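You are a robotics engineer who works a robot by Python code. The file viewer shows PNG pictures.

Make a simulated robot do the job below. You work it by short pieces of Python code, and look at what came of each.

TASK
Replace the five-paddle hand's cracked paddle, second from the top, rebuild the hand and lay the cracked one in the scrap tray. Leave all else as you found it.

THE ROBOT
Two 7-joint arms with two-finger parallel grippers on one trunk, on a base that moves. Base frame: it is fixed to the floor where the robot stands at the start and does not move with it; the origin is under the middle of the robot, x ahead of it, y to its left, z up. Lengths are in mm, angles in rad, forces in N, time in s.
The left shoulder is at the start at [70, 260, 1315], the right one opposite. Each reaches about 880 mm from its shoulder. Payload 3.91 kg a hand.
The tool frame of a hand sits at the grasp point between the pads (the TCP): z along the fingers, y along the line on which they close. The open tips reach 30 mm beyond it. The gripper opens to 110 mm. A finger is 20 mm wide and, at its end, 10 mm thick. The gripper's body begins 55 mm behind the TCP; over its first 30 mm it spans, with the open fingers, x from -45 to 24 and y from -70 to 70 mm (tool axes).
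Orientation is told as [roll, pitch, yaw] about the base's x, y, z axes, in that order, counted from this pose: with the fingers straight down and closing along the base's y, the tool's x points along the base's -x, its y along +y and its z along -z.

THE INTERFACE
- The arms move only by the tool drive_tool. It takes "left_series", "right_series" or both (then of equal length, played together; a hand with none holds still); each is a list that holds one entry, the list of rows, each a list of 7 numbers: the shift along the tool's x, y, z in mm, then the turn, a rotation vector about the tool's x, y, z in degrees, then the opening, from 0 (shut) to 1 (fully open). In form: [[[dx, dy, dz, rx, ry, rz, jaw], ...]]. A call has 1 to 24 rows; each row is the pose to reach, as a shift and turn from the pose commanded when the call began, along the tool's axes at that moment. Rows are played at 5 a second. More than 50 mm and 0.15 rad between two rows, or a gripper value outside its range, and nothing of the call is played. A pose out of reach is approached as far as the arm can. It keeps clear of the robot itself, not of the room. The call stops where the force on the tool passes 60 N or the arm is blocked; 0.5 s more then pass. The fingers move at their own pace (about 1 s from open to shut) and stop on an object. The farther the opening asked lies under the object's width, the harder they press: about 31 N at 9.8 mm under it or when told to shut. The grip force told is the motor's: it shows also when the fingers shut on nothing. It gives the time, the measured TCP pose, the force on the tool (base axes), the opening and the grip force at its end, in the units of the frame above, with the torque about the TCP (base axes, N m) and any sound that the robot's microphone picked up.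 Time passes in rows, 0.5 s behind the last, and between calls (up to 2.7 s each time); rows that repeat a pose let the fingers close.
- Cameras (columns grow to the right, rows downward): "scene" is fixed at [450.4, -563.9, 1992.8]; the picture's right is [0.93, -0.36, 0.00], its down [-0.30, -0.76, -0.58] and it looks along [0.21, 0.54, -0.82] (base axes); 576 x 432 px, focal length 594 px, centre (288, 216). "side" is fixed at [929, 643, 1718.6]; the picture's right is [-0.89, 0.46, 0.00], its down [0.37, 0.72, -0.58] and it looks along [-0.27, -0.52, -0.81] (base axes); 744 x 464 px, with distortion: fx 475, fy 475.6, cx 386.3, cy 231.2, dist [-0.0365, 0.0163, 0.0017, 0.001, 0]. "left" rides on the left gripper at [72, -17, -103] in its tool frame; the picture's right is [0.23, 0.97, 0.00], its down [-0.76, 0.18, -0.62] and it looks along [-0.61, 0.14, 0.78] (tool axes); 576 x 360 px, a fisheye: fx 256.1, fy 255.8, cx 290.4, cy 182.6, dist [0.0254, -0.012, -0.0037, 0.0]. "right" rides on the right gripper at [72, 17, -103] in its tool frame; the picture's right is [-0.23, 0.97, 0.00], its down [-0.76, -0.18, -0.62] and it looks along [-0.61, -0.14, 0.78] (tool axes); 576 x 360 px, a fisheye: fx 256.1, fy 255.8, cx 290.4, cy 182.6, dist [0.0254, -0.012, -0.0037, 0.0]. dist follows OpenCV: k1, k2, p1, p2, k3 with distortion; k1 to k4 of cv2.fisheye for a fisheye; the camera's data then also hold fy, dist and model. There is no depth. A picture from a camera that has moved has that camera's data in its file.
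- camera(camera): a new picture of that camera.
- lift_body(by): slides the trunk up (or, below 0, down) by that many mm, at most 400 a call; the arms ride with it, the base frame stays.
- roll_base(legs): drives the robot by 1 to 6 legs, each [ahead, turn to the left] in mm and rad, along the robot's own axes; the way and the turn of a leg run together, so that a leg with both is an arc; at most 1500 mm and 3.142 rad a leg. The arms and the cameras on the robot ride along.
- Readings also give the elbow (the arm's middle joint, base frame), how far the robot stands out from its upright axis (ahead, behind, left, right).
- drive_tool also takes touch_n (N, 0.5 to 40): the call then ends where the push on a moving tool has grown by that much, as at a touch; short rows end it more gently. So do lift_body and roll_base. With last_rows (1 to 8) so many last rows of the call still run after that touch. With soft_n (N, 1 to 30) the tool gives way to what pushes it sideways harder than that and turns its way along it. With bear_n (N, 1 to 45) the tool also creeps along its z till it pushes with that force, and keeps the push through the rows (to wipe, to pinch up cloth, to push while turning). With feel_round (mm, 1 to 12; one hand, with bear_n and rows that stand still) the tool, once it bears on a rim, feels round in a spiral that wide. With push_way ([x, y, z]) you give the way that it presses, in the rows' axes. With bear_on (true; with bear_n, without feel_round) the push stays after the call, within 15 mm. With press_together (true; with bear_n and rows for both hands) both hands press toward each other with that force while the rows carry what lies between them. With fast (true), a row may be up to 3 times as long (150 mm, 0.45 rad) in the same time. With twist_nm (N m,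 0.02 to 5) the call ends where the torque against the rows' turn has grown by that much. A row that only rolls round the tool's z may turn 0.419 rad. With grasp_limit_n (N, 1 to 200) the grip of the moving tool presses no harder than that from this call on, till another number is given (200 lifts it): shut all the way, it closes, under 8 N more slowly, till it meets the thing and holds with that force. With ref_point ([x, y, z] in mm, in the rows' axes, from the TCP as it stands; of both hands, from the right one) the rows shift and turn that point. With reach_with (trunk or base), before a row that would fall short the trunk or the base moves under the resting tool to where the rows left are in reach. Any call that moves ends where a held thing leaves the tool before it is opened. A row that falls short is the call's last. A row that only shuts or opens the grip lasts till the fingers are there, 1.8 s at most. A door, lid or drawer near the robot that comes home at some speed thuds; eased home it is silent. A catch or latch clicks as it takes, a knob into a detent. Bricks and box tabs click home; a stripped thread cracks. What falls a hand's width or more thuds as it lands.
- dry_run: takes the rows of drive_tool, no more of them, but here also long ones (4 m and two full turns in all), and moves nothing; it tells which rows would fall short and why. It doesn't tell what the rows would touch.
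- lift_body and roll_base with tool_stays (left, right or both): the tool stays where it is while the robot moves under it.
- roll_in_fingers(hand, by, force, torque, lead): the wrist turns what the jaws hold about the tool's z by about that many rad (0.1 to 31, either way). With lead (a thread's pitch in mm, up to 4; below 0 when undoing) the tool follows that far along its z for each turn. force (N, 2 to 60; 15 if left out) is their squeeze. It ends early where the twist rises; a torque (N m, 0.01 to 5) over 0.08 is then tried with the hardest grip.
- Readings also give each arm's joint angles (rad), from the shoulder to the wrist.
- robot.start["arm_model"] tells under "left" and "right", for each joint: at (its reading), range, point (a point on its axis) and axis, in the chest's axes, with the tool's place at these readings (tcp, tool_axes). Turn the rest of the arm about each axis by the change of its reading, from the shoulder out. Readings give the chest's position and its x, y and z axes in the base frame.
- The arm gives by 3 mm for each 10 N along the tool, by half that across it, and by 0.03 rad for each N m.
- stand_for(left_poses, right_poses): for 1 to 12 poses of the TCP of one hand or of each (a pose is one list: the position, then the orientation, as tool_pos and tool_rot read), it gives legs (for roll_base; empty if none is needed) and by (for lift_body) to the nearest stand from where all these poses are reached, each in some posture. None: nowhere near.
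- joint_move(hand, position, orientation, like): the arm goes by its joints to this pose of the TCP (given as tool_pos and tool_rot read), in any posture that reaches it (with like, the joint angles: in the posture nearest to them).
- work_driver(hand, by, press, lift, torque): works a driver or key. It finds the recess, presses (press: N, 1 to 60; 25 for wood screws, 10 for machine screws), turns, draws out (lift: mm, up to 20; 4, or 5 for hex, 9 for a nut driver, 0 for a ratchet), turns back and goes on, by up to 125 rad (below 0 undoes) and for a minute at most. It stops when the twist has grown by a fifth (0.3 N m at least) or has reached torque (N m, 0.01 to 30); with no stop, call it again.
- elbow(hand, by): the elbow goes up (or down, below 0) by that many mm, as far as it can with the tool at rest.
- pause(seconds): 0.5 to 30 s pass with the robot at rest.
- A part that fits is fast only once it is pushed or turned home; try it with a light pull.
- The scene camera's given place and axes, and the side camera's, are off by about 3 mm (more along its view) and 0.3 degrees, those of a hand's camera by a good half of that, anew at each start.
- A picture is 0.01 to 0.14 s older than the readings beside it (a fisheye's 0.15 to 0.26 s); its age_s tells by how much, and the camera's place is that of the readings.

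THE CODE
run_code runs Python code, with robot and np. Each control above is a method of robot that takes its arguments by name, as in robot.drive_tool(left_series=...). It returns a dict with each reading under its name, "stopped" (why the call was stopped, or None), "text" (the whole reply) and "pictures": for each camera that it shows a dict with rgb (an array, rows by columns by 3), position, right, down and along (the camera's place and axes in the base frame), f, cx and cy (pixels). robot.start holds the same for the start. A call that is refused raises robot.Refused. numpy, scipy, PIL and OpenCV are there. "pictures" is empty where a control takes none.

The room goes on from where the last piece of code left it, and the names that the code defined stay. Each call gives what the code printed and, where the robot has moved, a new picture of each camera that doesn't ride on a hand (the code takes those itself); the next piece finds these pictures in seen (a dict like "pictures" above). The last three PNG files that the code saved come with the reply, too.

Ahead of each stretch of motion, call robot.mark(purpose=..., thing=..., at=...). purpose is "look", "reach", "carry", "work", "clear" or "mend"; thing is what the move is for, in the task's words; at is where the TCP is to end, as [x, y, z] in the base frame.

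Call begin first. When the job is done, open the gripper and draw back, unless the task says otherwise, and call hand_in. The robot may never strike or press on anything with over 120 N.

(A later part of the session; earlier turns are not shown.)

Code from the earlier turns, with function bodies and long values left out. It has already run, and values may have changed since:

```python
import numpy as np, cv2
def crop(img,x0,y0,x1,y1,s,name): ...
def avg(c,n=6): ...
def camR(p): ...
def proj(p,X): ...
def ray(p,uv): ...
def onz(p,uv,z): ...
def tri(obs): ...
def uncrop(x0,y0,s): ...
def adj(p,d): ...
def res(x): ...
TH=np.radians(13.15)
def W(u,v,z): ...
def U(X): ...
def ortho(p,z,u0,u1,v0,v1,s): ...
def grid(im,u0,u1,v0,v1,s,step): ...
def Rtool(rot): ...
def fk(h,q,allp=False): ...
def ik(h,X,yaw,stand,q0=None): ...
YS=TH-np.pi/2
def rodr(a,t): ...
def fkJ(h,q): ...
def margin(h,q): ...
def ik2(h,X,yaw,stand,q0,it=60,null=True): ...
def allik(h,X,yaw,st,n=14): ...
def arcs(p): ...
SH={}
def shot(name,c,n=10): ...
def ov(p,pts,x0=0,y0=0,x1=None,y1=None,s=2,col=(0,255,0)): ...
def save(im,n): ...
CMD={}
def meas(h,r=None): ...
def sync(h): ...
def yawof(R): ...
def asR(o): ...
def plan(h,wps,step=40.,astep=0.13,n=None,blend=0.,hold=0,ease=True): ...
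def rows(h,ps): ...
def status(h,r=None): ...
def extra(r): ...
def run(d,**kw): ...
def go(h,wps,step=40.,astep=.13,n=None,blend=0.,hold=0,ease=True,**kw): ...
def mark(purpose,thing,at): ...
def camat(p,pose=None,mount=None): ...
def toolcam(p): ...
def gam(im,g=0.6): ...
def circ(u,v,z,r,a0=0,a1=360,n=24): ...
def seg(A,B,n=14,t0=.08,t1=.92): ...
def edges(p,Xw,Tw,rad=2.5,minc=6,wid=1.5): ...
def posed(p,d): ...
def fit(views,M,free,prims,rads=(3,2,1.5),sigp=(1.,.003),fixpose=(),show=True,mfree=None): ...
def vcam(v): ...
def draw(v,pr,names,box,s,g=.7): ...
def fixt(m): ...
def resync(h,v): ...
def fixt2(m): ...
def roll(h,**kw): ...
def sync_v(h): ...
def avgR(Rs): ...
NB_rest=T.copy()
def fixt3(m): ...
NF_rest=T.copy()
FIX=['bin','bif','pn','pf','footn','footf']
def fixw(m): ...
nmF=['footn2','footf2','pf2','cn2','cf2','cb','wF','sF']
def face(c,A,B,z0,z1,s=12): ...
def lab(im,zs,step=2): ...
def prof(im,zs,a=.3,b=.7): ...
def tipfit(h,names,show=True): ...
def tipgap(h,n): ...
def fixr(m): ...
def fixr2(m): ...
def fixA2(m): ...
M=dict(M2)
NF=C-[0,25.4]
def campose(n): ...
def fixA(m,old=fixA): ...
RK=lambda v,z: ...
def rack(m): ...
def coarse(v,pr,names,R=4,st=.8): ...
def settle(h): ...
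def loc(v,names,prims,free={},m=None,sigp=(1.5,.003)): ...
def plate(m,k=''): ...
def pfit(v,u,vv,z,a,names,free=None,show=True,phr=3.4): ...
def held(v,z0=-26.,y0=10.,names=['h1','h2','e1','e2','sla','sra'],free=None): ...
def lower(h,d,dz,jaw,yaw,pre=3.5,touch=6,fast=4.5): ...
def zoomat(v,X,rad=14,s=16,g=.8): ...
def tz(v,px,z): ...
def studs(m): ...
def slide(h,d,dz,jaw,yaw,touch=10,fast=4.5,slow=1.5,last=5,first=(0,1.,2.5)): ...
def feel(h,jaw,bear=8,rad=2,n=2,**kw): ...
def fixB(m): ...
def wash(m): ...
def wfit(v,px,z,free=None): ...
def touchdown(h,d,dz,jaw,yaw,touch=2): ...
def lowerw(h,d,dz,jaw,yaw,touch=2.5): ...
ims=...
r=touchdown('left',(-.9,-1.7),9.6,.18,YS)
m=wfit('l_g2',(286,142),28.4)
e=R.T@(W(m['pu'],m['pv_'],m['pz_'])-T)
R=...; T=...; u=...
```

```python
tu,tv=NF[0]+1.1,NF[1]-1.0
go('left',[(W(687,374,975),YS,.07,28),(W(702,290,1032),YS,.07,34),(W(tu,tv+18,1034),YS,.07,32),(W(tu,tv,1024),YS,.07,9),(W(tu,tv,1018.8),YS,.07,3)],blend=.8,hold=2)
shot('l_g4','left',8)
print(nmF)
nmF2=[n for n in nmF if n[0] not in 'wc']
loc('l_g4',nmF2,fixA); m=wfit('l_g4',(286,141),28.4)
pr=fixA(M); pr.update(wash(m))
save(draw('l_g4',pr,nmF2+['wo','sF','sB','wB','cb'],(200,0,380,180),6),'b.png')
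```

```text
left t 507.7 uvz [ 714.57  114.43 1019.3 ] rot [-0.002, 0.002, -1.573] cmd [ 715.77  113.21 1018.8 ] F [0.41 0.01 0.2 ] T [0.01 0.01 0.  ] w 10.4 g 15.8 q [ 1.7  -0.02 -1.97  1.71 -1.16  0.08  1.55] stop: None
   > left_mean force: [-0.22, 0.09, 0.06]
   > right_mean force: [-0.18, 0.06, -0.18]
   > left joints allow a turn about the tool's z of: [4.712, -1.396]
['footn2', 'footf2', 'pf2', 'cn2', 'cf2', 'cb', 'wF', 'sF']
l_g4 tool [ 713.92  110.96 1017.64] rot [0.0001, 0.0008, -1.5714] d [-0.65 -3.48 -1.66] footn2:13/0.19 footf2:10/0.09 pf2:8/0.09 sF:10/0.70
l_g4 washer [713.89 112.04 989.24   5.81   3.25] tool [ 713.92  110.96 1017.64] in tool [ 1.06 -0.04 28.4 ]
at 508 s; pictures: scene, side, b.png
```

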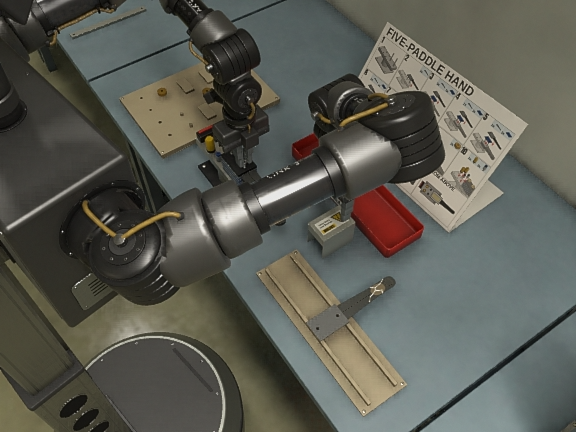

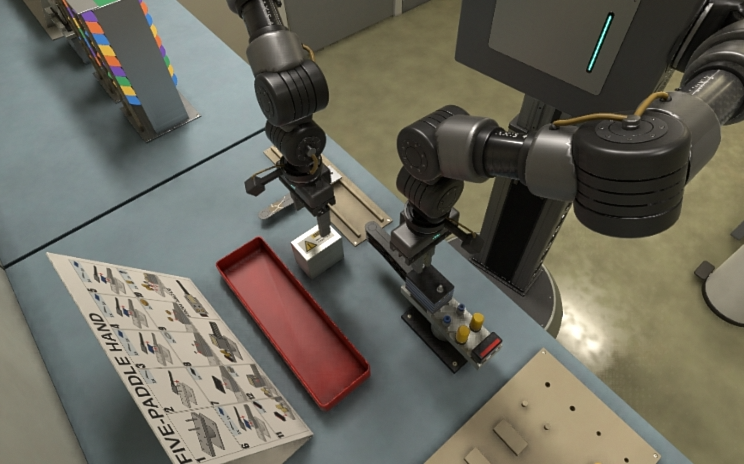

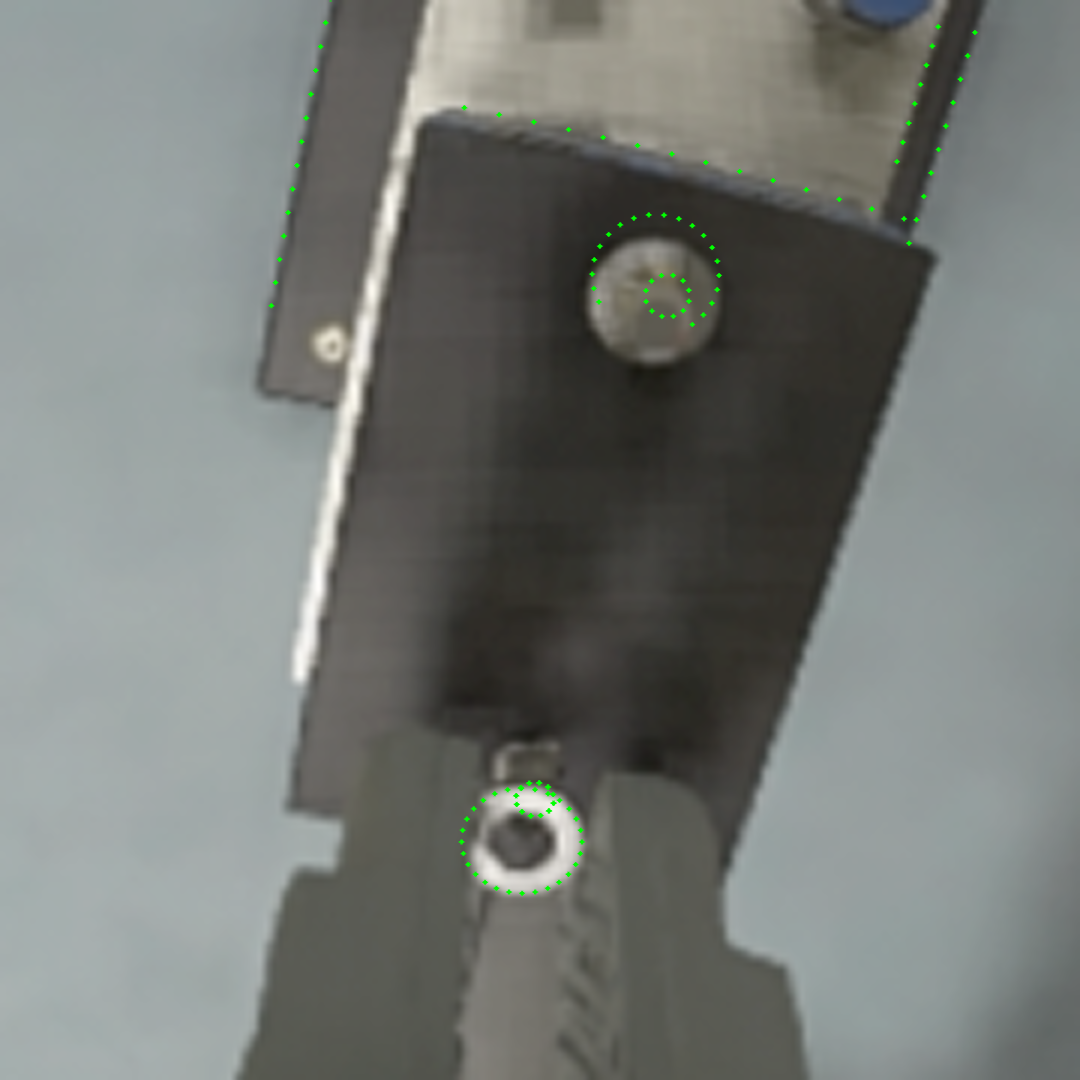

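```python
def fixC(m):
    o=fixA(m); o['wBf']=circ(m['u0']+m['wBu'],m['v0']+25.4+m['wBv'],m['wz'],m['wr'],0,360,28); return o
nm_=['footn2','footf2','pf2','sc1','fend','wBf']
SH['l_g4']['d']=np.array([-.7,-.7,-1,0,0,0.])
Mx=fit({'l_g4':nm_},{**M,'wBu':0,'wBv':0},dict(wBu=.25,wBv=.25),fixC,rads=(2,1.5,1.5),sigp=(1.5,.003))
m=wfit('l_g4',(286,141),28.4)
pr=fixC(Mx); pr.update(wash(m))
save(draw('l_g4',pr,nm_+['wo','sF','sB','cb'],(200,0,380,180),6),'b.png')
```

```text
l_g4 tool [ 713.96  113.3  1017.22] rot [-0.0004, 0.0022, -1.5724] d [-0.61 -1.13 -2.08] footn2:13/0.19 footf2:9/0.08 pf2:8/0.09 sc1:15/0.46 fend:6/0.05 wBf:28/0.16
{'wBu': 0.225, 'wBv': 0.062}
l_g4 washer [713.91 114.42 988.82   5.81   3.25] tool [ 713.96  113.3  1017.22] in tool [ 1.06 -0.04 28.4 ]
at 508 s; pictures: b.png
```

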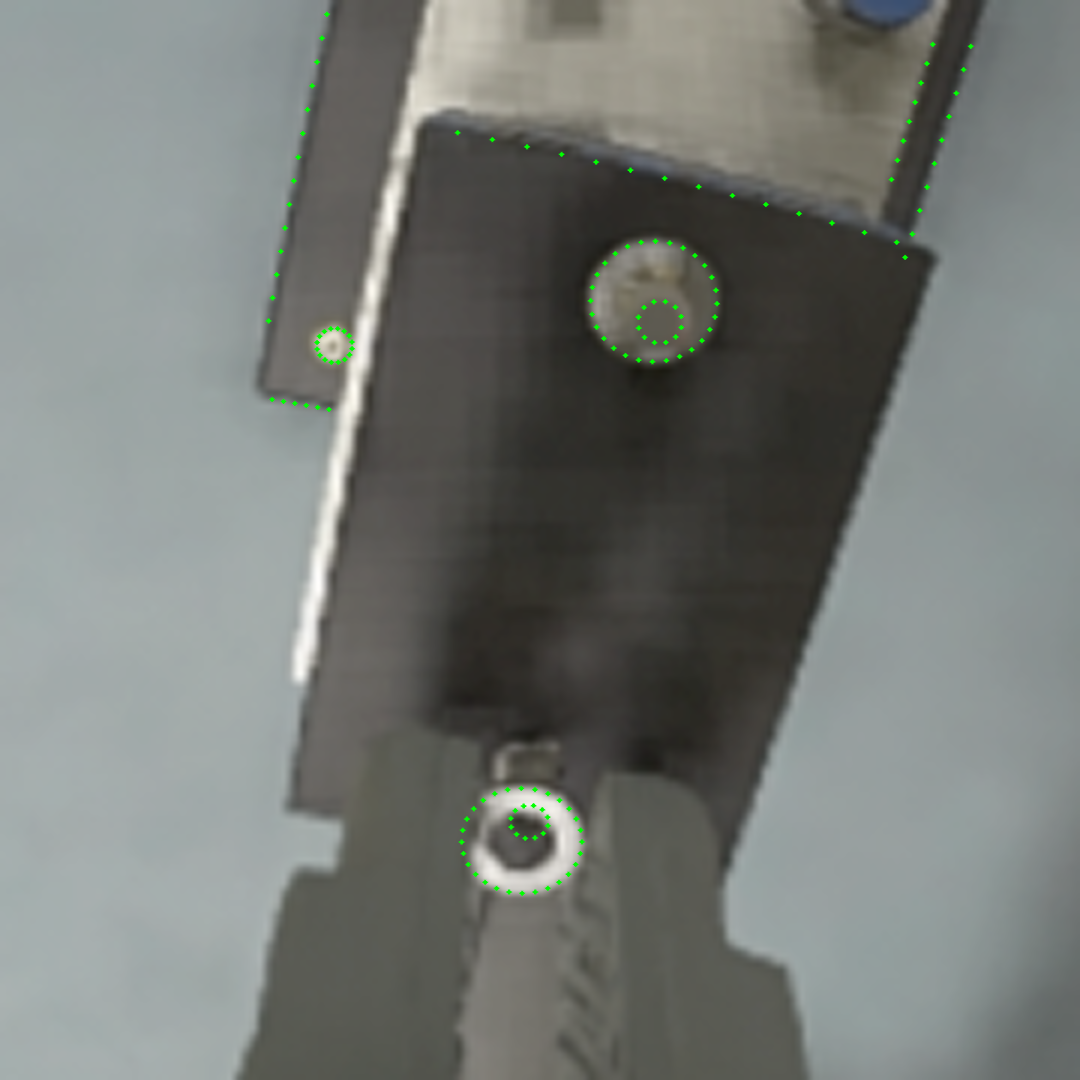

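```python
r=lowerw('left',(.6,-.2),16.4,.07,YS)
shot('l_g5','left',10)
SH['l_g5']['d']=np.array([-.7,-.7,-1,0,0,0.])
Mx=fit({'l_g5':nm_},{**M,'wBu':0.2,'wBv':0},dict(wBu=.2,wBv=.2),fixC,rads=(2,1.5,1.5),sigp=(1.5,.003))
m=wfit('l_g5',(286,141),28.4)
ims=[cv2.resize(gam(SH[v]['rgb'],.8)[120:170,262:312],None,fx=14,fy=14,interpolation=cv2.INTER_CUBIC) for v in ['l_e5','l_g5']]
save(np.hstack(ims),'a.png')
```

```text
left t 511.6 uvz [ 716.43  113.59 1003.7 ] rot [-0.004, 0.002, -1.573] cmd [ 716.37  113.01 1000.09] F [-0.86  0.71 -0.2 ] T [ 0.01 -0.   -0.04] w 10.4 g 16.3 q [ 1.67 -0.03 -1.98  1.68 -1.15  0.06  1.54] stop: stopped in row 16 (left hand): the force on the tool changed by as much as was asked; the commanded pose now lies on the row's line, as far along as the tool got
   > left joints allow a turn about the tool's z of: [4.712, -1.571]
   > stopped in row 16 (left hand): the force on the tool changed by as much as was asked; the commanded pose now lies on the row's line, as far along as the tool got
l_g5 tool [ 715.08  112.82 1000.56] rot [-0.0012, 0.0033, -1.571] d [-1.35 -0.77 -3.14] footn2:13/0.15 footf2:9/0.11 pf2:8/0.06 sc1:13/0.46 fend:6/0.09 wBf:28/0.17
{'wBu': 0.245, 'wBv': 0.073}
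l_g5 washer [714.68 113.83 972.16   6.12   3.67] tool [ 715.08  112.82 1000.56] in tool [ 0.91 -0.36 28.4 ]
at 512 s; pictures: scene, side, a.png
```

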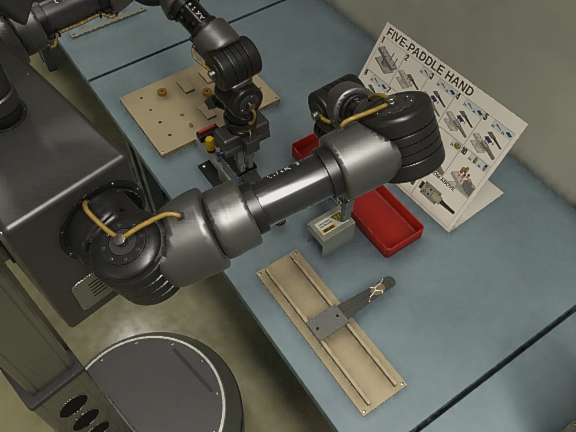

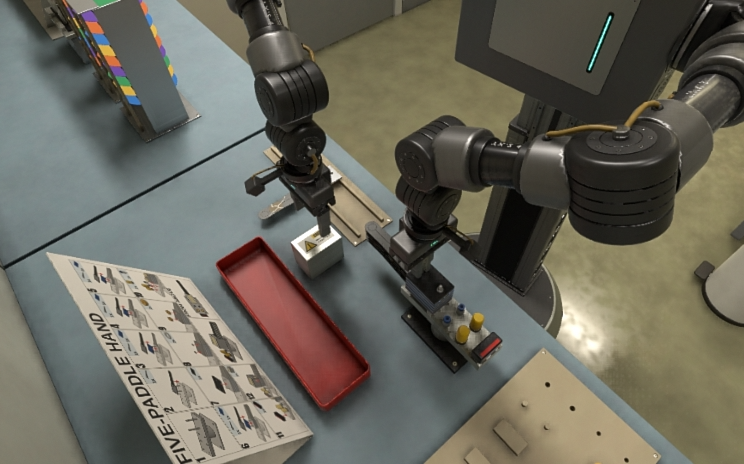

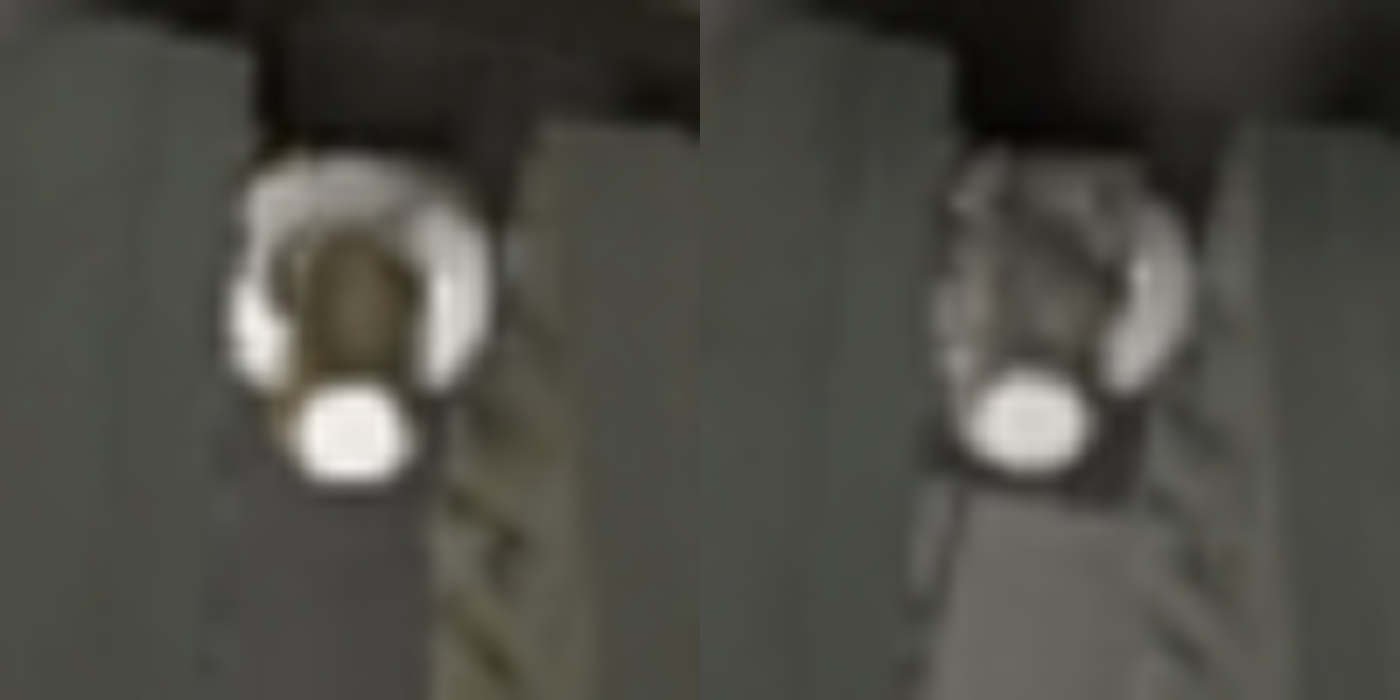

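```python
def fixD(m):
    o=fixC(m); return o
for v in ['l_x2','l_x3','l_x4','l_x5','l_g4','l_g5']:
    rd=U(meas('left',SH[v]['read'])[0]); print(v,'reading',rd,SH[v]['read']['left_grip_width'])
    if 'd' not in SH[v]: SH[v]['d']=np.array([-.7,-.7,-1,0,0,0.])
    nn=['footn2','footf2','pf2','sc1','fend','cn2','cf2']+(['sF'] if rd[2]<1008 else [])+(['wBf'] if v[2]=='g' else [])
    fit({v:nn},{**M,'wBu':0.2,'wBv':0},dict(wBu=.2,wBv=.2,cu=.4,cp=.01),fixD,rads=(2,1.5,1.5),sigp=(1.5,.003))
save(np.hstack([draw(v,fixD(M),['sF','sB','sc1','cb'],(220,0,380,180),4) for v in ['l_x2','l_x5','l_g5']]),'a.png')
```

```text
l_x2 reading [ 715.81  114.45 1001.3 ] 19.7
l_x2 tool [ 715.18  114.45 1001.1 ] rot [0.0017, -0.0033, -1.5662] d [-0.63 -0.   -0.2 ] footn2:13/0.19 footf2:9/0.06 pf2:8/0.10 sc1:13/0.44 fend:6/0.11 cn2:14/0.09 cf2:14/0.07 sF:12/0.27
{'wBu': 0.2, 'wBv': 0.0, 'cu': 0.054, 'cp': -0.004}
l_x3 reading [ 715.35  114.25 1007.3 ] 8.7
l_x3 tool [ 715.16  114.46 1007.72] rot [0.0027, -0.003, -1.5669] d [-0.19  0.21  0.42] footn2:13/0.19 footf2:9/0.06 pf2:8/0.09 sc1:16/0.46 fend:6/0.06 cn2:14/0.10 cf2:14/0.07 sF:12/0.31
{'wBu': 0.2, 'wBv': 0.0, 'cu': 0.089, 'cp': -0.003}
l_x4 reading [ 716.04  115.02 1001.3 ] 17.8
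l_x4 tool [ 714.87  115.12 1001.  ] rot [0.0021, -0.0032, -1.5668] d [-1.17  0.11 -0.3 ] footn2:14/0.15 footf2:9/0.08 pf2:8/0.10 sc1:13/0.42 fend:6/0.04 cn2:14/0.09 cf2:14/0.06 sF:12/0.18
{'wBu': 0.2, 'wBv': 0.0, 'cu': 0.076, 'cp': -0.003}
l_x5 reading [ 714.59  114.53 1001.5 ] 10.5
l_x5 tool [ 714.25  114.37 1000.9 ] rot [0.0016, -0.0024, -1.5667] d [-0.35 -0.16 -0.6 ] footn2:13/0.17 footf2:9/0.11 pf2:8/0.12 sc1:14/0.31 fend:6/0.08 cn2:14/0.12 cf2:14/0.07 sF:12/0.13
{'wBu': 0.2, 'wBv': -0.0, 'cu': 0.11, 'cp': -0.004}
l_g4 reading [ 714.57  114.43 1019.3 ] 10.4
l_g4 tool [ 714.    113.33 1017.47] rot [-0.0004, 0.0026, -1.5715] d [-0.57 -1.11 -1.83] footn2:13/0.19 footf2:9/0.08 pf2:8/0.07 sc1:15/0.46 fend:6/0.06 cn2:14/0.10 cf2:14/0.06 wBf:28/0.17
{'wBu': 0.252, 'wBv': 0.066, 'cu': 0.136, 'cp': -0.003}
l_g5 reading [ 716.43  113.59 1003.7 ] 10.4
l_g5 tool [ 715.27  113.07 1001.14] rot [-0.0013, 0.0036, -1.5673] d [-1.16 -0.52 -2.56] footn2:13/0.11 footf2:9/0.09 pf2:8/0.12 sc1:13/0.45 fend:6/0.10 cn2:14/0.13 cf2:14/0.08 sF:12/0.25 wBf:28/0.21
{'wBu': 0.303, 'wBv': 0.224, 'cu': 0.381, 'cp': -0.001}
at 512 s; pictures: a.png
```

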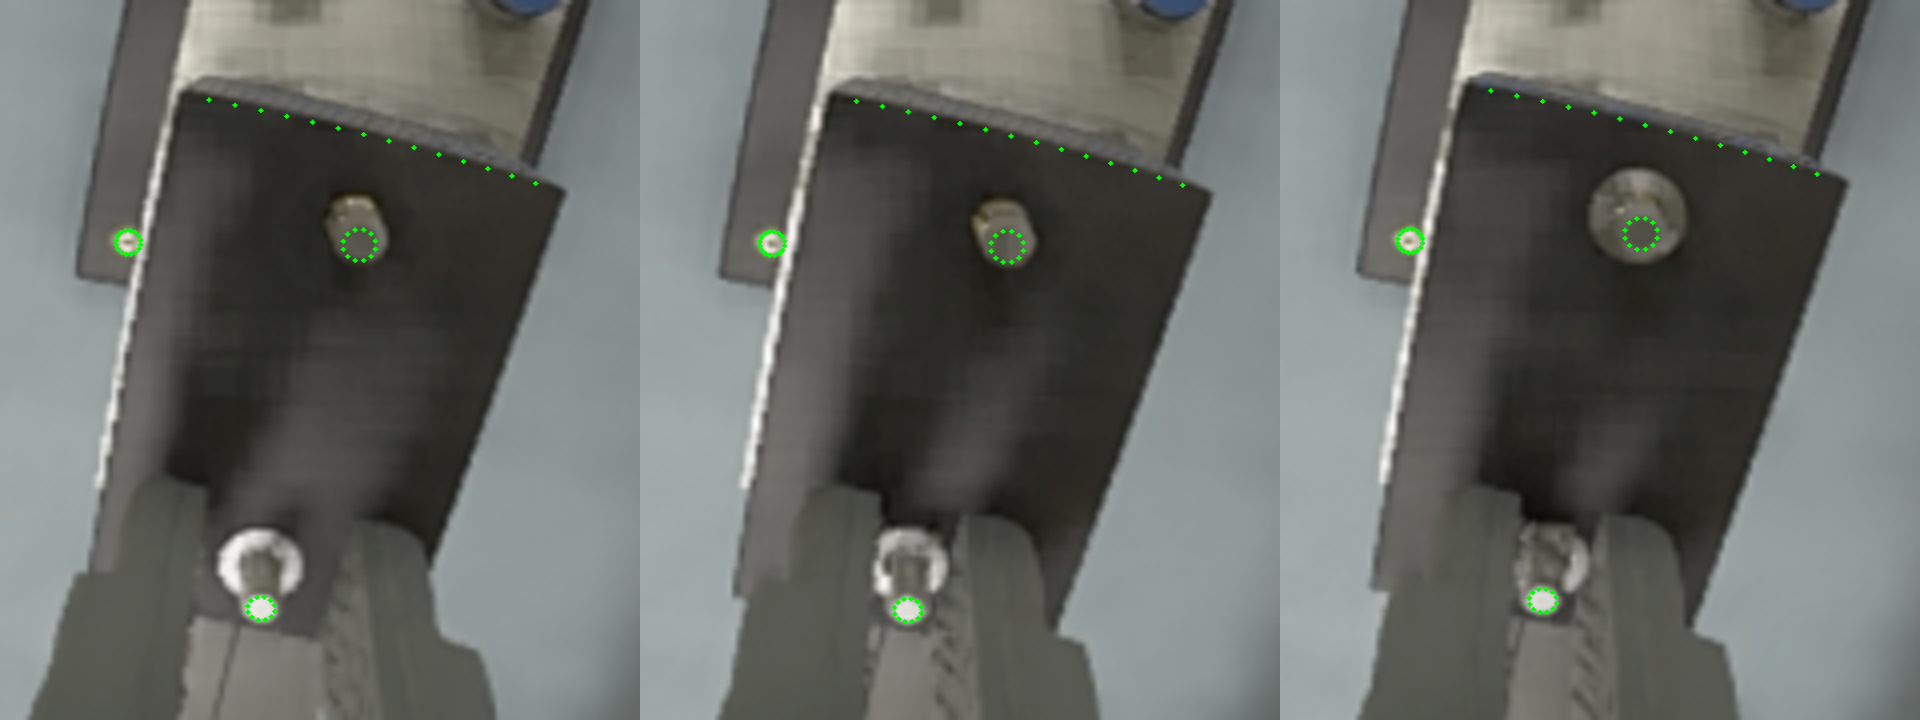

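```python
T,R=CMD['left']; u=U(T)
mark('clear','front washer',W(u[0],u[1],1024))
run({'left':[(T,R,.18)]*3},grasp_limit_n=200)
shot('l_g6','left',10)
v='l_g6'; SH[v]['d']=SH['l_g5']['d'].copy()
Mx=fit({v:['footn2','footf2','pf2','sc1','fend','cn2','cf2','sF','wBf','wF']},{**M,'wBu':0.2,'wBv':0,'wFu':0,'wFv':0},dict(wBu=.2,wBv=.2,cu=.4,cp=.01,wFu=1,wFv=1),fixD,rads=(2,1.5,1.5),sigp=(1.5,.003))
fit({'l_x2':['footn2','footf2','pf2','sc1','fend','cn2','cf2','sF','wF']},{**M,'wFu':0,'wFv':0},dict(cu=.4,cp=.01,wFu=1,wFv=1),fixD,rads=(2,1.5,1.5),sigp=(1.5,.003))
ims=[cv2.resize(gam(SH[v]['rgb'],.8)[120:170,262:312],None,fx=14,fy=14,interpolation=cv2.INTER_CUBIC) for v in ['l_x2','l_g6']]
save(np.hstack(ims),'a.png')
```

```text
left t 512.6 uvz [ 716.6   113.45 1003.5 ] rot [-0.004, 0.002, -1.573] cmd [ 716.37  113.01 1003.7 ] F [ 0.05  0.19 -0.1 ] T [ 0.    0.01 -0.01] w 19.5 g 0.1 q [ 1.67 -0.03 -1.98  1.68 -1.15  0.06  1.54] stop: None
   > left_mean force: [-0.05, 0.22, 0.11]
   > right_mean force: [-0.16, -0.1, 0.01]
   > left joints allow a turn about the tool's z of: [4.712, -1.571]
l_g6 tool [ 715.44  113.04 1001.08] rot [-0.001, 0.0031, -1.5679] d [-1.16 -0.4  -2.42] footn2:13/0.11 footf2:9/0.07 pf2:8/0.10 sc1:13/0.30 fend:6/0.17 cn2:14/0.12 cf2:14/0.10 sF:12/0.23 wBf:28/0.21 wF:20/0.13
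{'wBu': 0.315, 'wBv': 0.242, 'cu': 0.378, 'cp': -0.001, 'wFu': 0.092, 'wFv': 0.281}
l_x2 tool [ 715.19  114.42 1001.06] rot [0.0017, -0.0031, -1.5662] d [-0.62 -0.03 -0.24] footn2:13/0.18 footf2:9/0.06 pf2:8/0.10 sc1:13/0.44 fend:6/0.11 cn2:14/0.10 cf2:14/0.08 sF:12/0.27 wF:20/0.10
{'cu': 0.061, 'cp': -0.004, 'wFu': -0.328, 'wFv': 0.125}
at 513 s; pictures: scene, side, a.png
```

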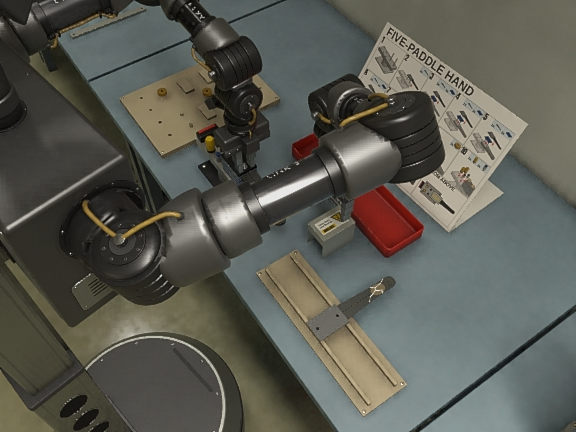

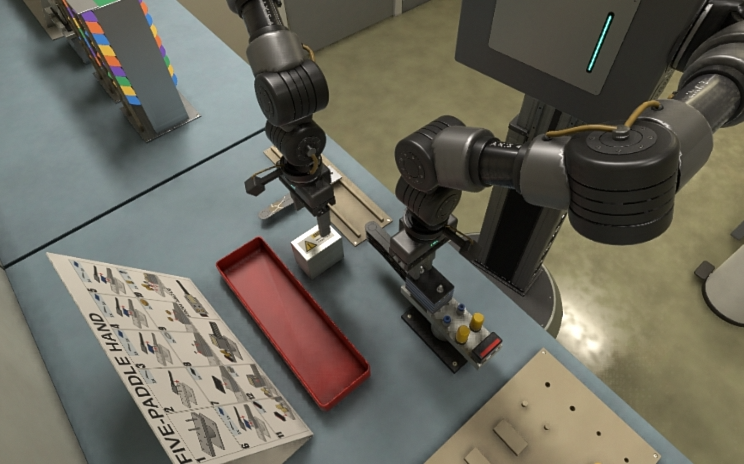

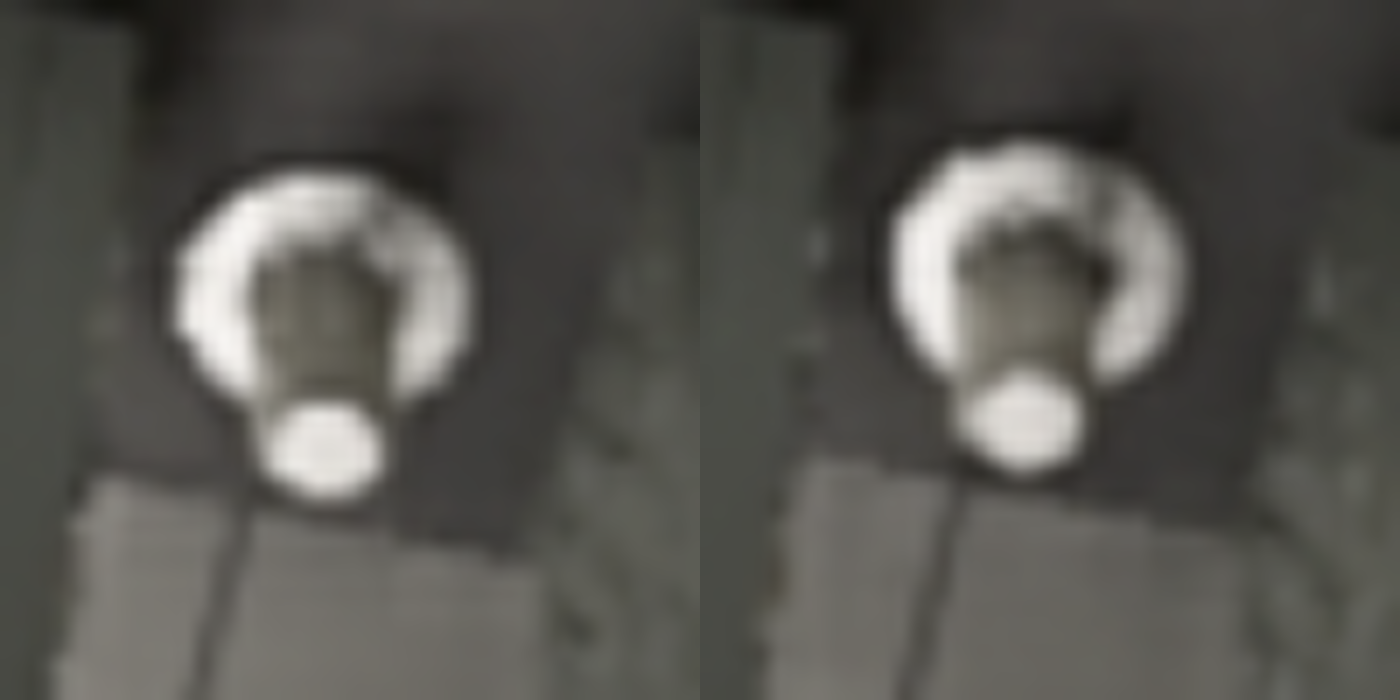

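```python
vs=['l_n1','l_n2','l_n3','l_n4','l_n5','l_n6','l_n7','l_n8','l_f1','l_f2','l_f3','l_f4','l_f5','l_f6']
ims=[cv2.resize(gam(SH[v]['rgb'],.7)[70:220,215:365],None,fx=2.5,fy=2.5,interpolation=cv2.INTER_CUBIC) for v in vs]
ims.append(ims[0]*0)
save(np.vstack([np.hstack(ims[i:i+5]) for i in (0,5,10)]),'a.png')
for v in vs:
    rd=SH[v]['read']; print(v,U(meas('left',rd)[0]),np.round(np.array(rd['left_tool_rot'])-[0,0,TH],3),rd['left_grip_width'],rd['left_grasp_force'],U(SH[v]['pose'][0]) if 'pose' in SH[v] else None, rd['stopped'], [ (k,x) for k,x in rd.items() if 'roll' in k or 'finger' in k])
print(U(NB_rest),U(NF_rest))
```

```text
l_n1 [ 711.4   162.41 1027.6 ] [-0.    0.   -1.57] 43.7 0.1 [ 712.44  163.42 1027.88] None []
l_n2 [ 715.08  166.28 1007.2 ] [-0.01  0.   -1.57] 37.5 0.1 [ 715.21  165.71 1006.28] None []
l_n3 [ 715.43  167.33 1006.6 ] [ 0.    0.   -1.57] 25.0 14.1 [ 714.29  166.05 1006.23] None []
l_n4 [ 715.6   165.44 1009.2 ] [-0.01 -0.01 -0.36] 39.2 0.0 [ 715.02  165.25 1008.97] None [('fingers rolled', -16.93)]
l_n5 [ 714.42  165.2  1016.1 ] [ 0.   -0.01 -0.35] 24.9 13.5 None it has come off its thread and is still held [('fingers rolled', -12.566)]
l_n6 [712.13 488.6  909.8 ] [ 0.01 -0.   -1.57] 24.9 13.1 None None []
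l_n7 [713.36 485.95 901.1 ] [ 0.01 -0.01 -1.57] 24.9 13.7 None stopped in row 5 (left hand): the force on the tool changed by as much as was asked; the commanded pose now lies on the row's line, as far along as the tool got []
l_n8 [713.13 485.39 921.3 ] [-0.   -0.   -1.57] 37.3 0.0 None None []
l_f1 [ 713.68  115.46 1024.6 ] [-0.   -0.   -1.57] 37.3 0.1 [ 712.06  114.82 1024.82] None []
l_f2 [ 714.28  113.17 1005.1 ] [-0.   -0.   -1.57] 33.1 0.0 [ 714.01  113.82 1005.21] None []
l_f3 [ 716.12  114.9  1005.5 ] [-0.    0.01 -0.35] 39.1 0.1 None None [('fingers rolled', -16.93)]
l_f4 [ 715.68  113.46 1013.7 ] [-0.   -0.01 -0.53] 25.0 14.0 [ 714.4   114.57 1012.7 ] it has come off its thread and is still held [('fingers rolled', -12.392)]
l_f5 [709.31 539.38 897.6 ] [-0.    0.   -1.56] 25.0 14.2 None stopped in row 5 (left hand): the force on the tool changed by as much as was asked; the commanded pose now lies on the row's line, as far along as the tool got []
l_f6 [707.07 539.9  920.2 ] [ 0.    0.   -1.56] 37.2 0.0 None None []
[713.36 485.95 901.1 ] [709.31 539.38 897.6 ]
at 513 s; pictures: a.png
```

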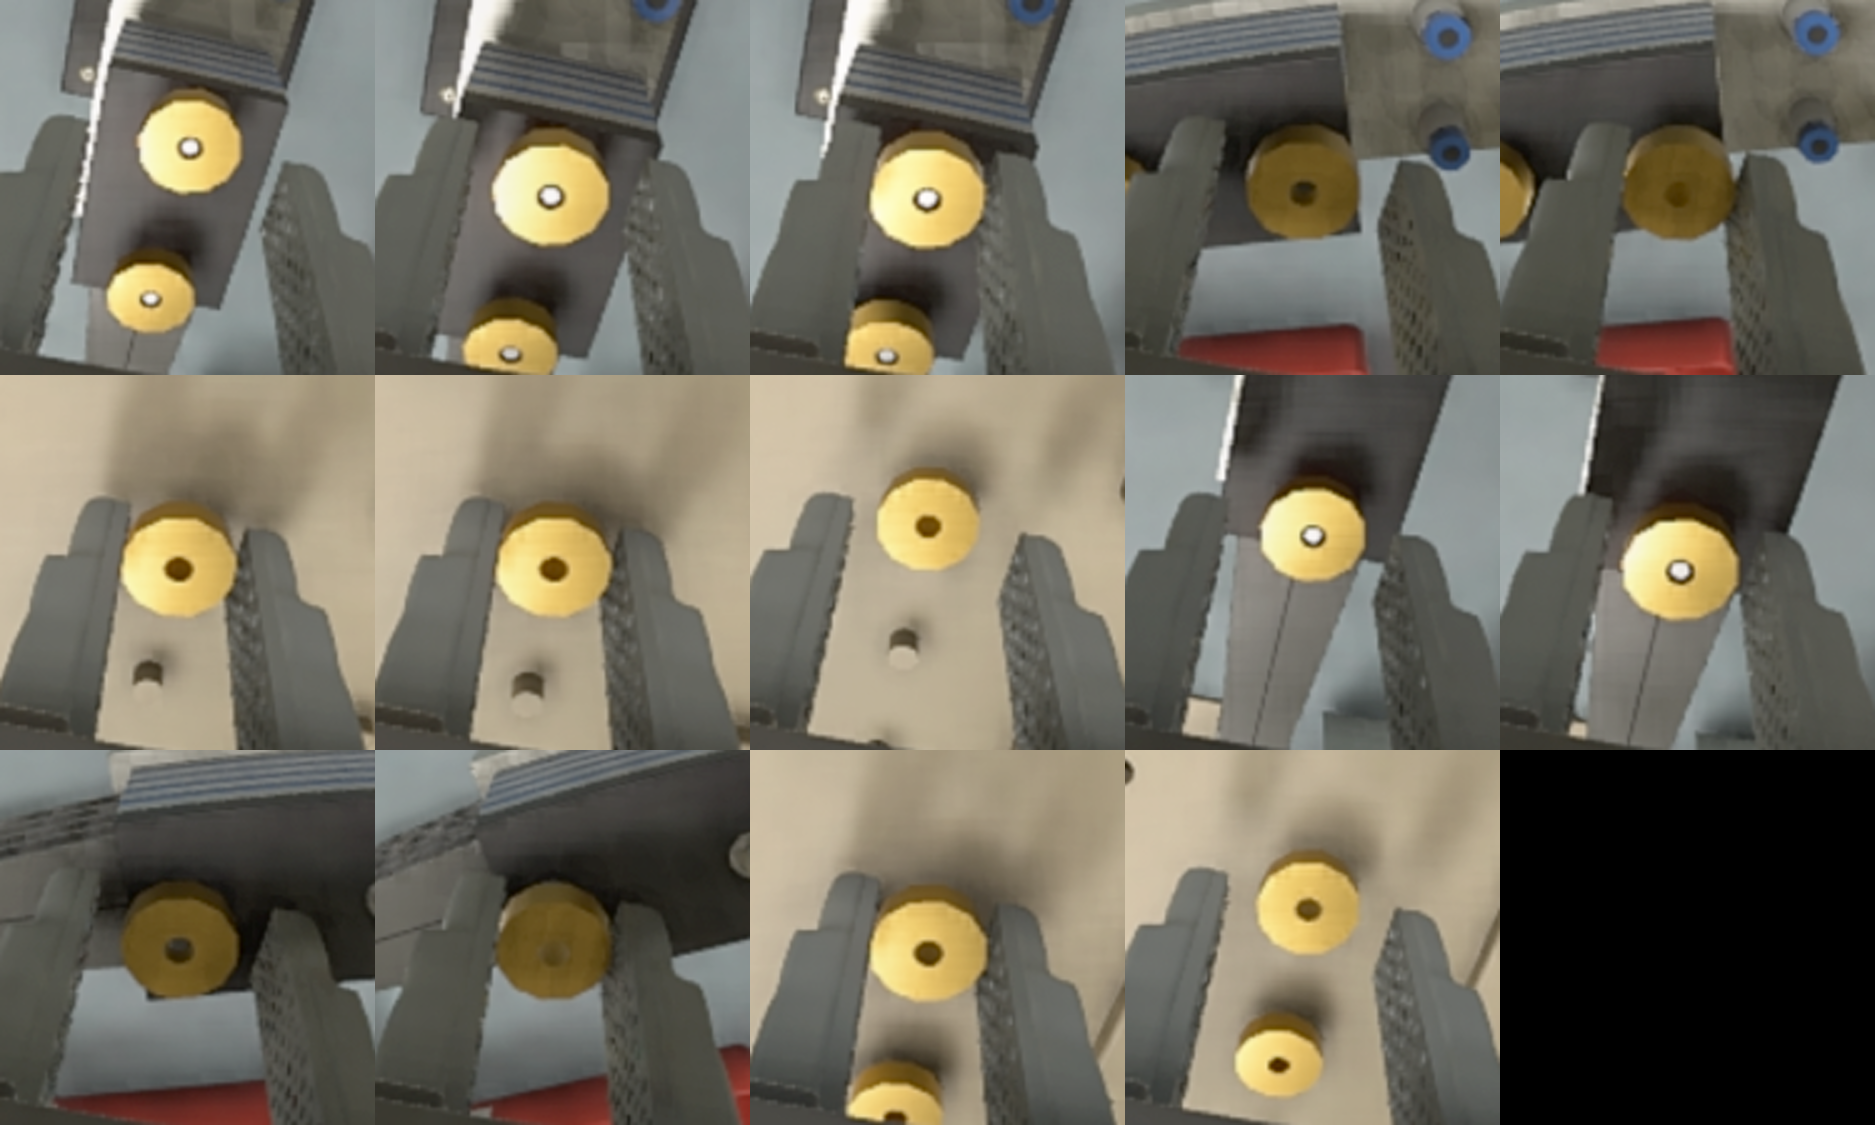

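```python
u=U(CMD['left'][0])
mark('reach','rear thumb nut',W(713.3,485.7,900.5))
go('left',[(W(u[0],u[1],1010),YS,.18,6),(W(715,117,1028),YS,.18,16),(W(714,260,1032),YS,.3,40),(W(713.3,465,980),YS,.34,40),(W(713.3,485.7,935),YS,.34,26),(W(713.3,485.7,917),YS,.34,12),(W(713.3,485.7,912),YS,.34,4)],blend=.8,hold=2)
shot('l_h1','left',8); shot('sd_h1','side',6)
def nutp(m): return {'no':circ(m['pu'],m['pv_'],m['pz_'],m['ro'],0,360,36),'ni':circ(m['pu'],m['pv_'],m['pz_'],m['ri'],0,360,16)}
def nfit(v,px,z,zf=False,names=['no','ni']):
    if 'pose' not in SH[v]: SH[v]['d']=np.zeros(6); SH[v]['pose']=meas(SH[v]['cam'],SH[v]['read'])
    T,R=SH[v]['pose']
    if z<200: z=T[2]-z
    X=U(onz(vcam(v),px,z))
    fr=dict(pu=2,pv_=2,ri=.3); fr.update(dict(pz_=4) if zf else dict(ro=.5))
    m=fit({v:names},dict(pu=X[0],pv_=X[1],pz_=z,ro=12.8,ri=3.),fr,nutp,rads=(3,2,1.5),fixpose=(v,),show=False)
    print(v,'nut',np.round([m['pu'],m['pv_'],m['pz_'],m['ro'],m['ri']],2),'tool',U(T),'in tool',np.round(R.T@(W(m['pu'],m['pv_'],m['pz_'])-T),2))
    return m
for v,z in [('l_n3',984.94),('l_n7',879.5),('l_f5',879.5),('l_f2',984.94)]: nfit(v,(286,148),z); nfit(v,(286,148),z,True)
m=nfit('l_h1',(286,138),879.5); nfit('l_h1',(286,138),879.5,True)
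save(draw('l_h1',nutp(m),['no','ni'],(220,80,360,220),6),'a.png')
```

```text
left t 516.5 uvz [712.48 486.57 910.1 ] rot [0.004, 0.004, -1.573] cmd [713.3 485.7 912. ] F [ 0.   0.  -0.6] T [0.02 0.04 0.  ] w 37.5 g 0.0 q [ 1.53  0.73 -2.17  1.55 -0.95 -0.02  0.65] stop: None
   > left_mean force: [-0.08, -0.07, 0.15]
   > right_mean force: [0.01, 0.01, 0.28]
   > left joints allow a turn about the tool's z of: [3.665, -2.443]
l_n3 nut [714.31 164.72 984.94  12.8    1.9 ] tool [ 714.29  166.05 1006.23] in tool [-1.32 -0.02 21.29]
l_n3 nut [714.3  164.74 984.97  12.8    1.9 ] tool [ 714.29  166.05 1006.23] in tool [-1.3  -0.03 21.26]
l_n7 nut [713.52 485.75 879.5   12.77   3.13] tool [713.36 485.95 901.1 ] in tool [-0.03  0.03 21.6 ]
l_n7 nut [713.55 485.6  879.25  12.8    3.13] tool [713.36 485.95 901.1 ] in tool [-0.18  0.05 21.85]
l_f5 nut [709.35 539.16 879.5   12.76   3.13] tool [709.31 539.38 897.6 ] in tool [-0.27  0.05 18.1 ]
l_f5 nut [709.39 538.96 879.17  12.8    3.13] tool [709.31 539.38 897.6 ] in tool [-0.47  0.09 18.43]
l_f2 nut [714.28 113.92 984.94  12.79   3.27] tool [ 714.01  113.82 1005.21] in tool [ 0.18  0.33 20.27]
l_f2 nut [714.28 113.91 984.92  12.8    3.27] tool [ 714.01  113.82 1005.21] in tool [ 0.17  0.33 20.29]
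l_h1 nut [712.27 487.68 879.5   12.8    3.  ] tool [712.48 486.57 910.1 ] in tool [ 0.99 -0.33 30.6 ]
l_h1 nut [712.27 487.68 879.5   12.8    3.  ] tool [712.48 486.57 910.1 ] in tool [ 0.99 -0.33 30.6 ]
at 517 s; pictures: scene, side, a.png
```

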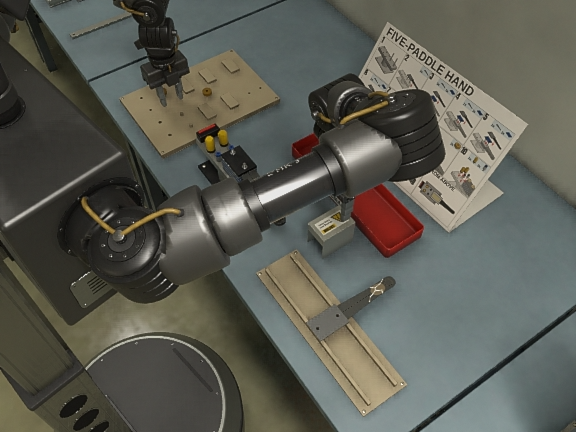

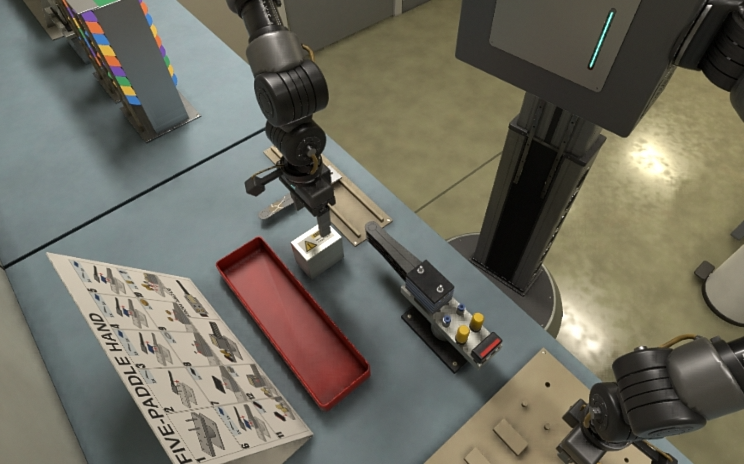

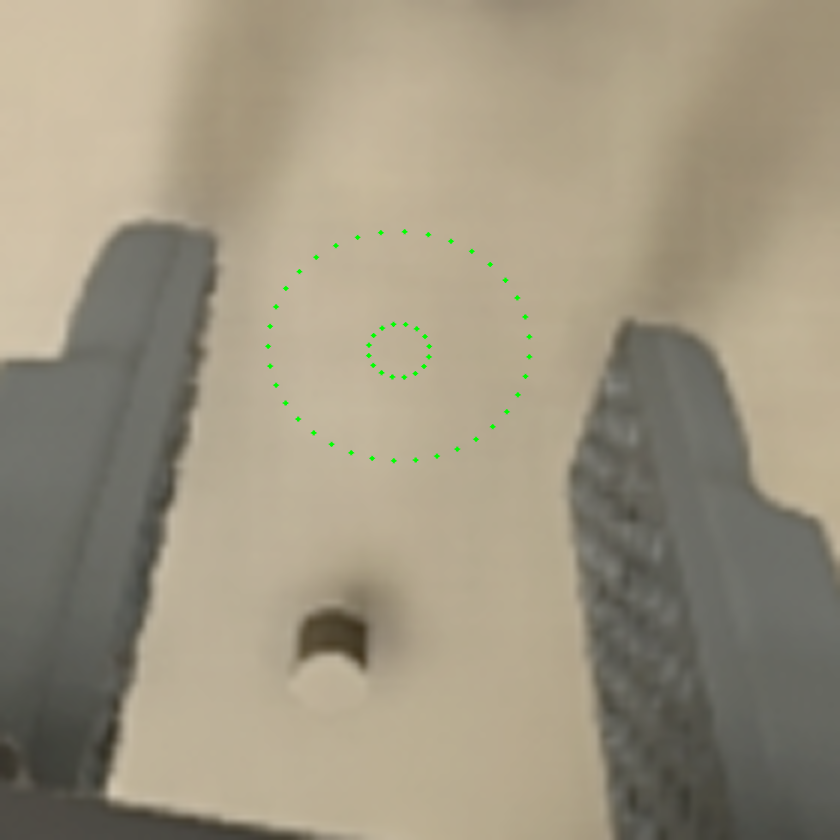

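```python
vs=['l_f6','l_w6','l_w7','l_x7','l_x8','l_c5','l_e1','l_g1','l_h1']
ims=[]
for v in vs:
    im=gam(SH[v]['rgb'],.8).copy(); cv2.putText(im,v+' t=%.0f'%SH[v]['read']['t'],(10,340),0,.8,(255,255,0),2); ims.append(im)
save(np.vstack([np.hstack(ims[i:i+3]) for i in (0,3,6)]),'a.png')
shot('sc_h1','scene',6)
crop(SH['sc_h1']['rgb'],110,40,300,170,6,'b.png')
```

```text
at 517 s; pictures: a.png, b.png
```

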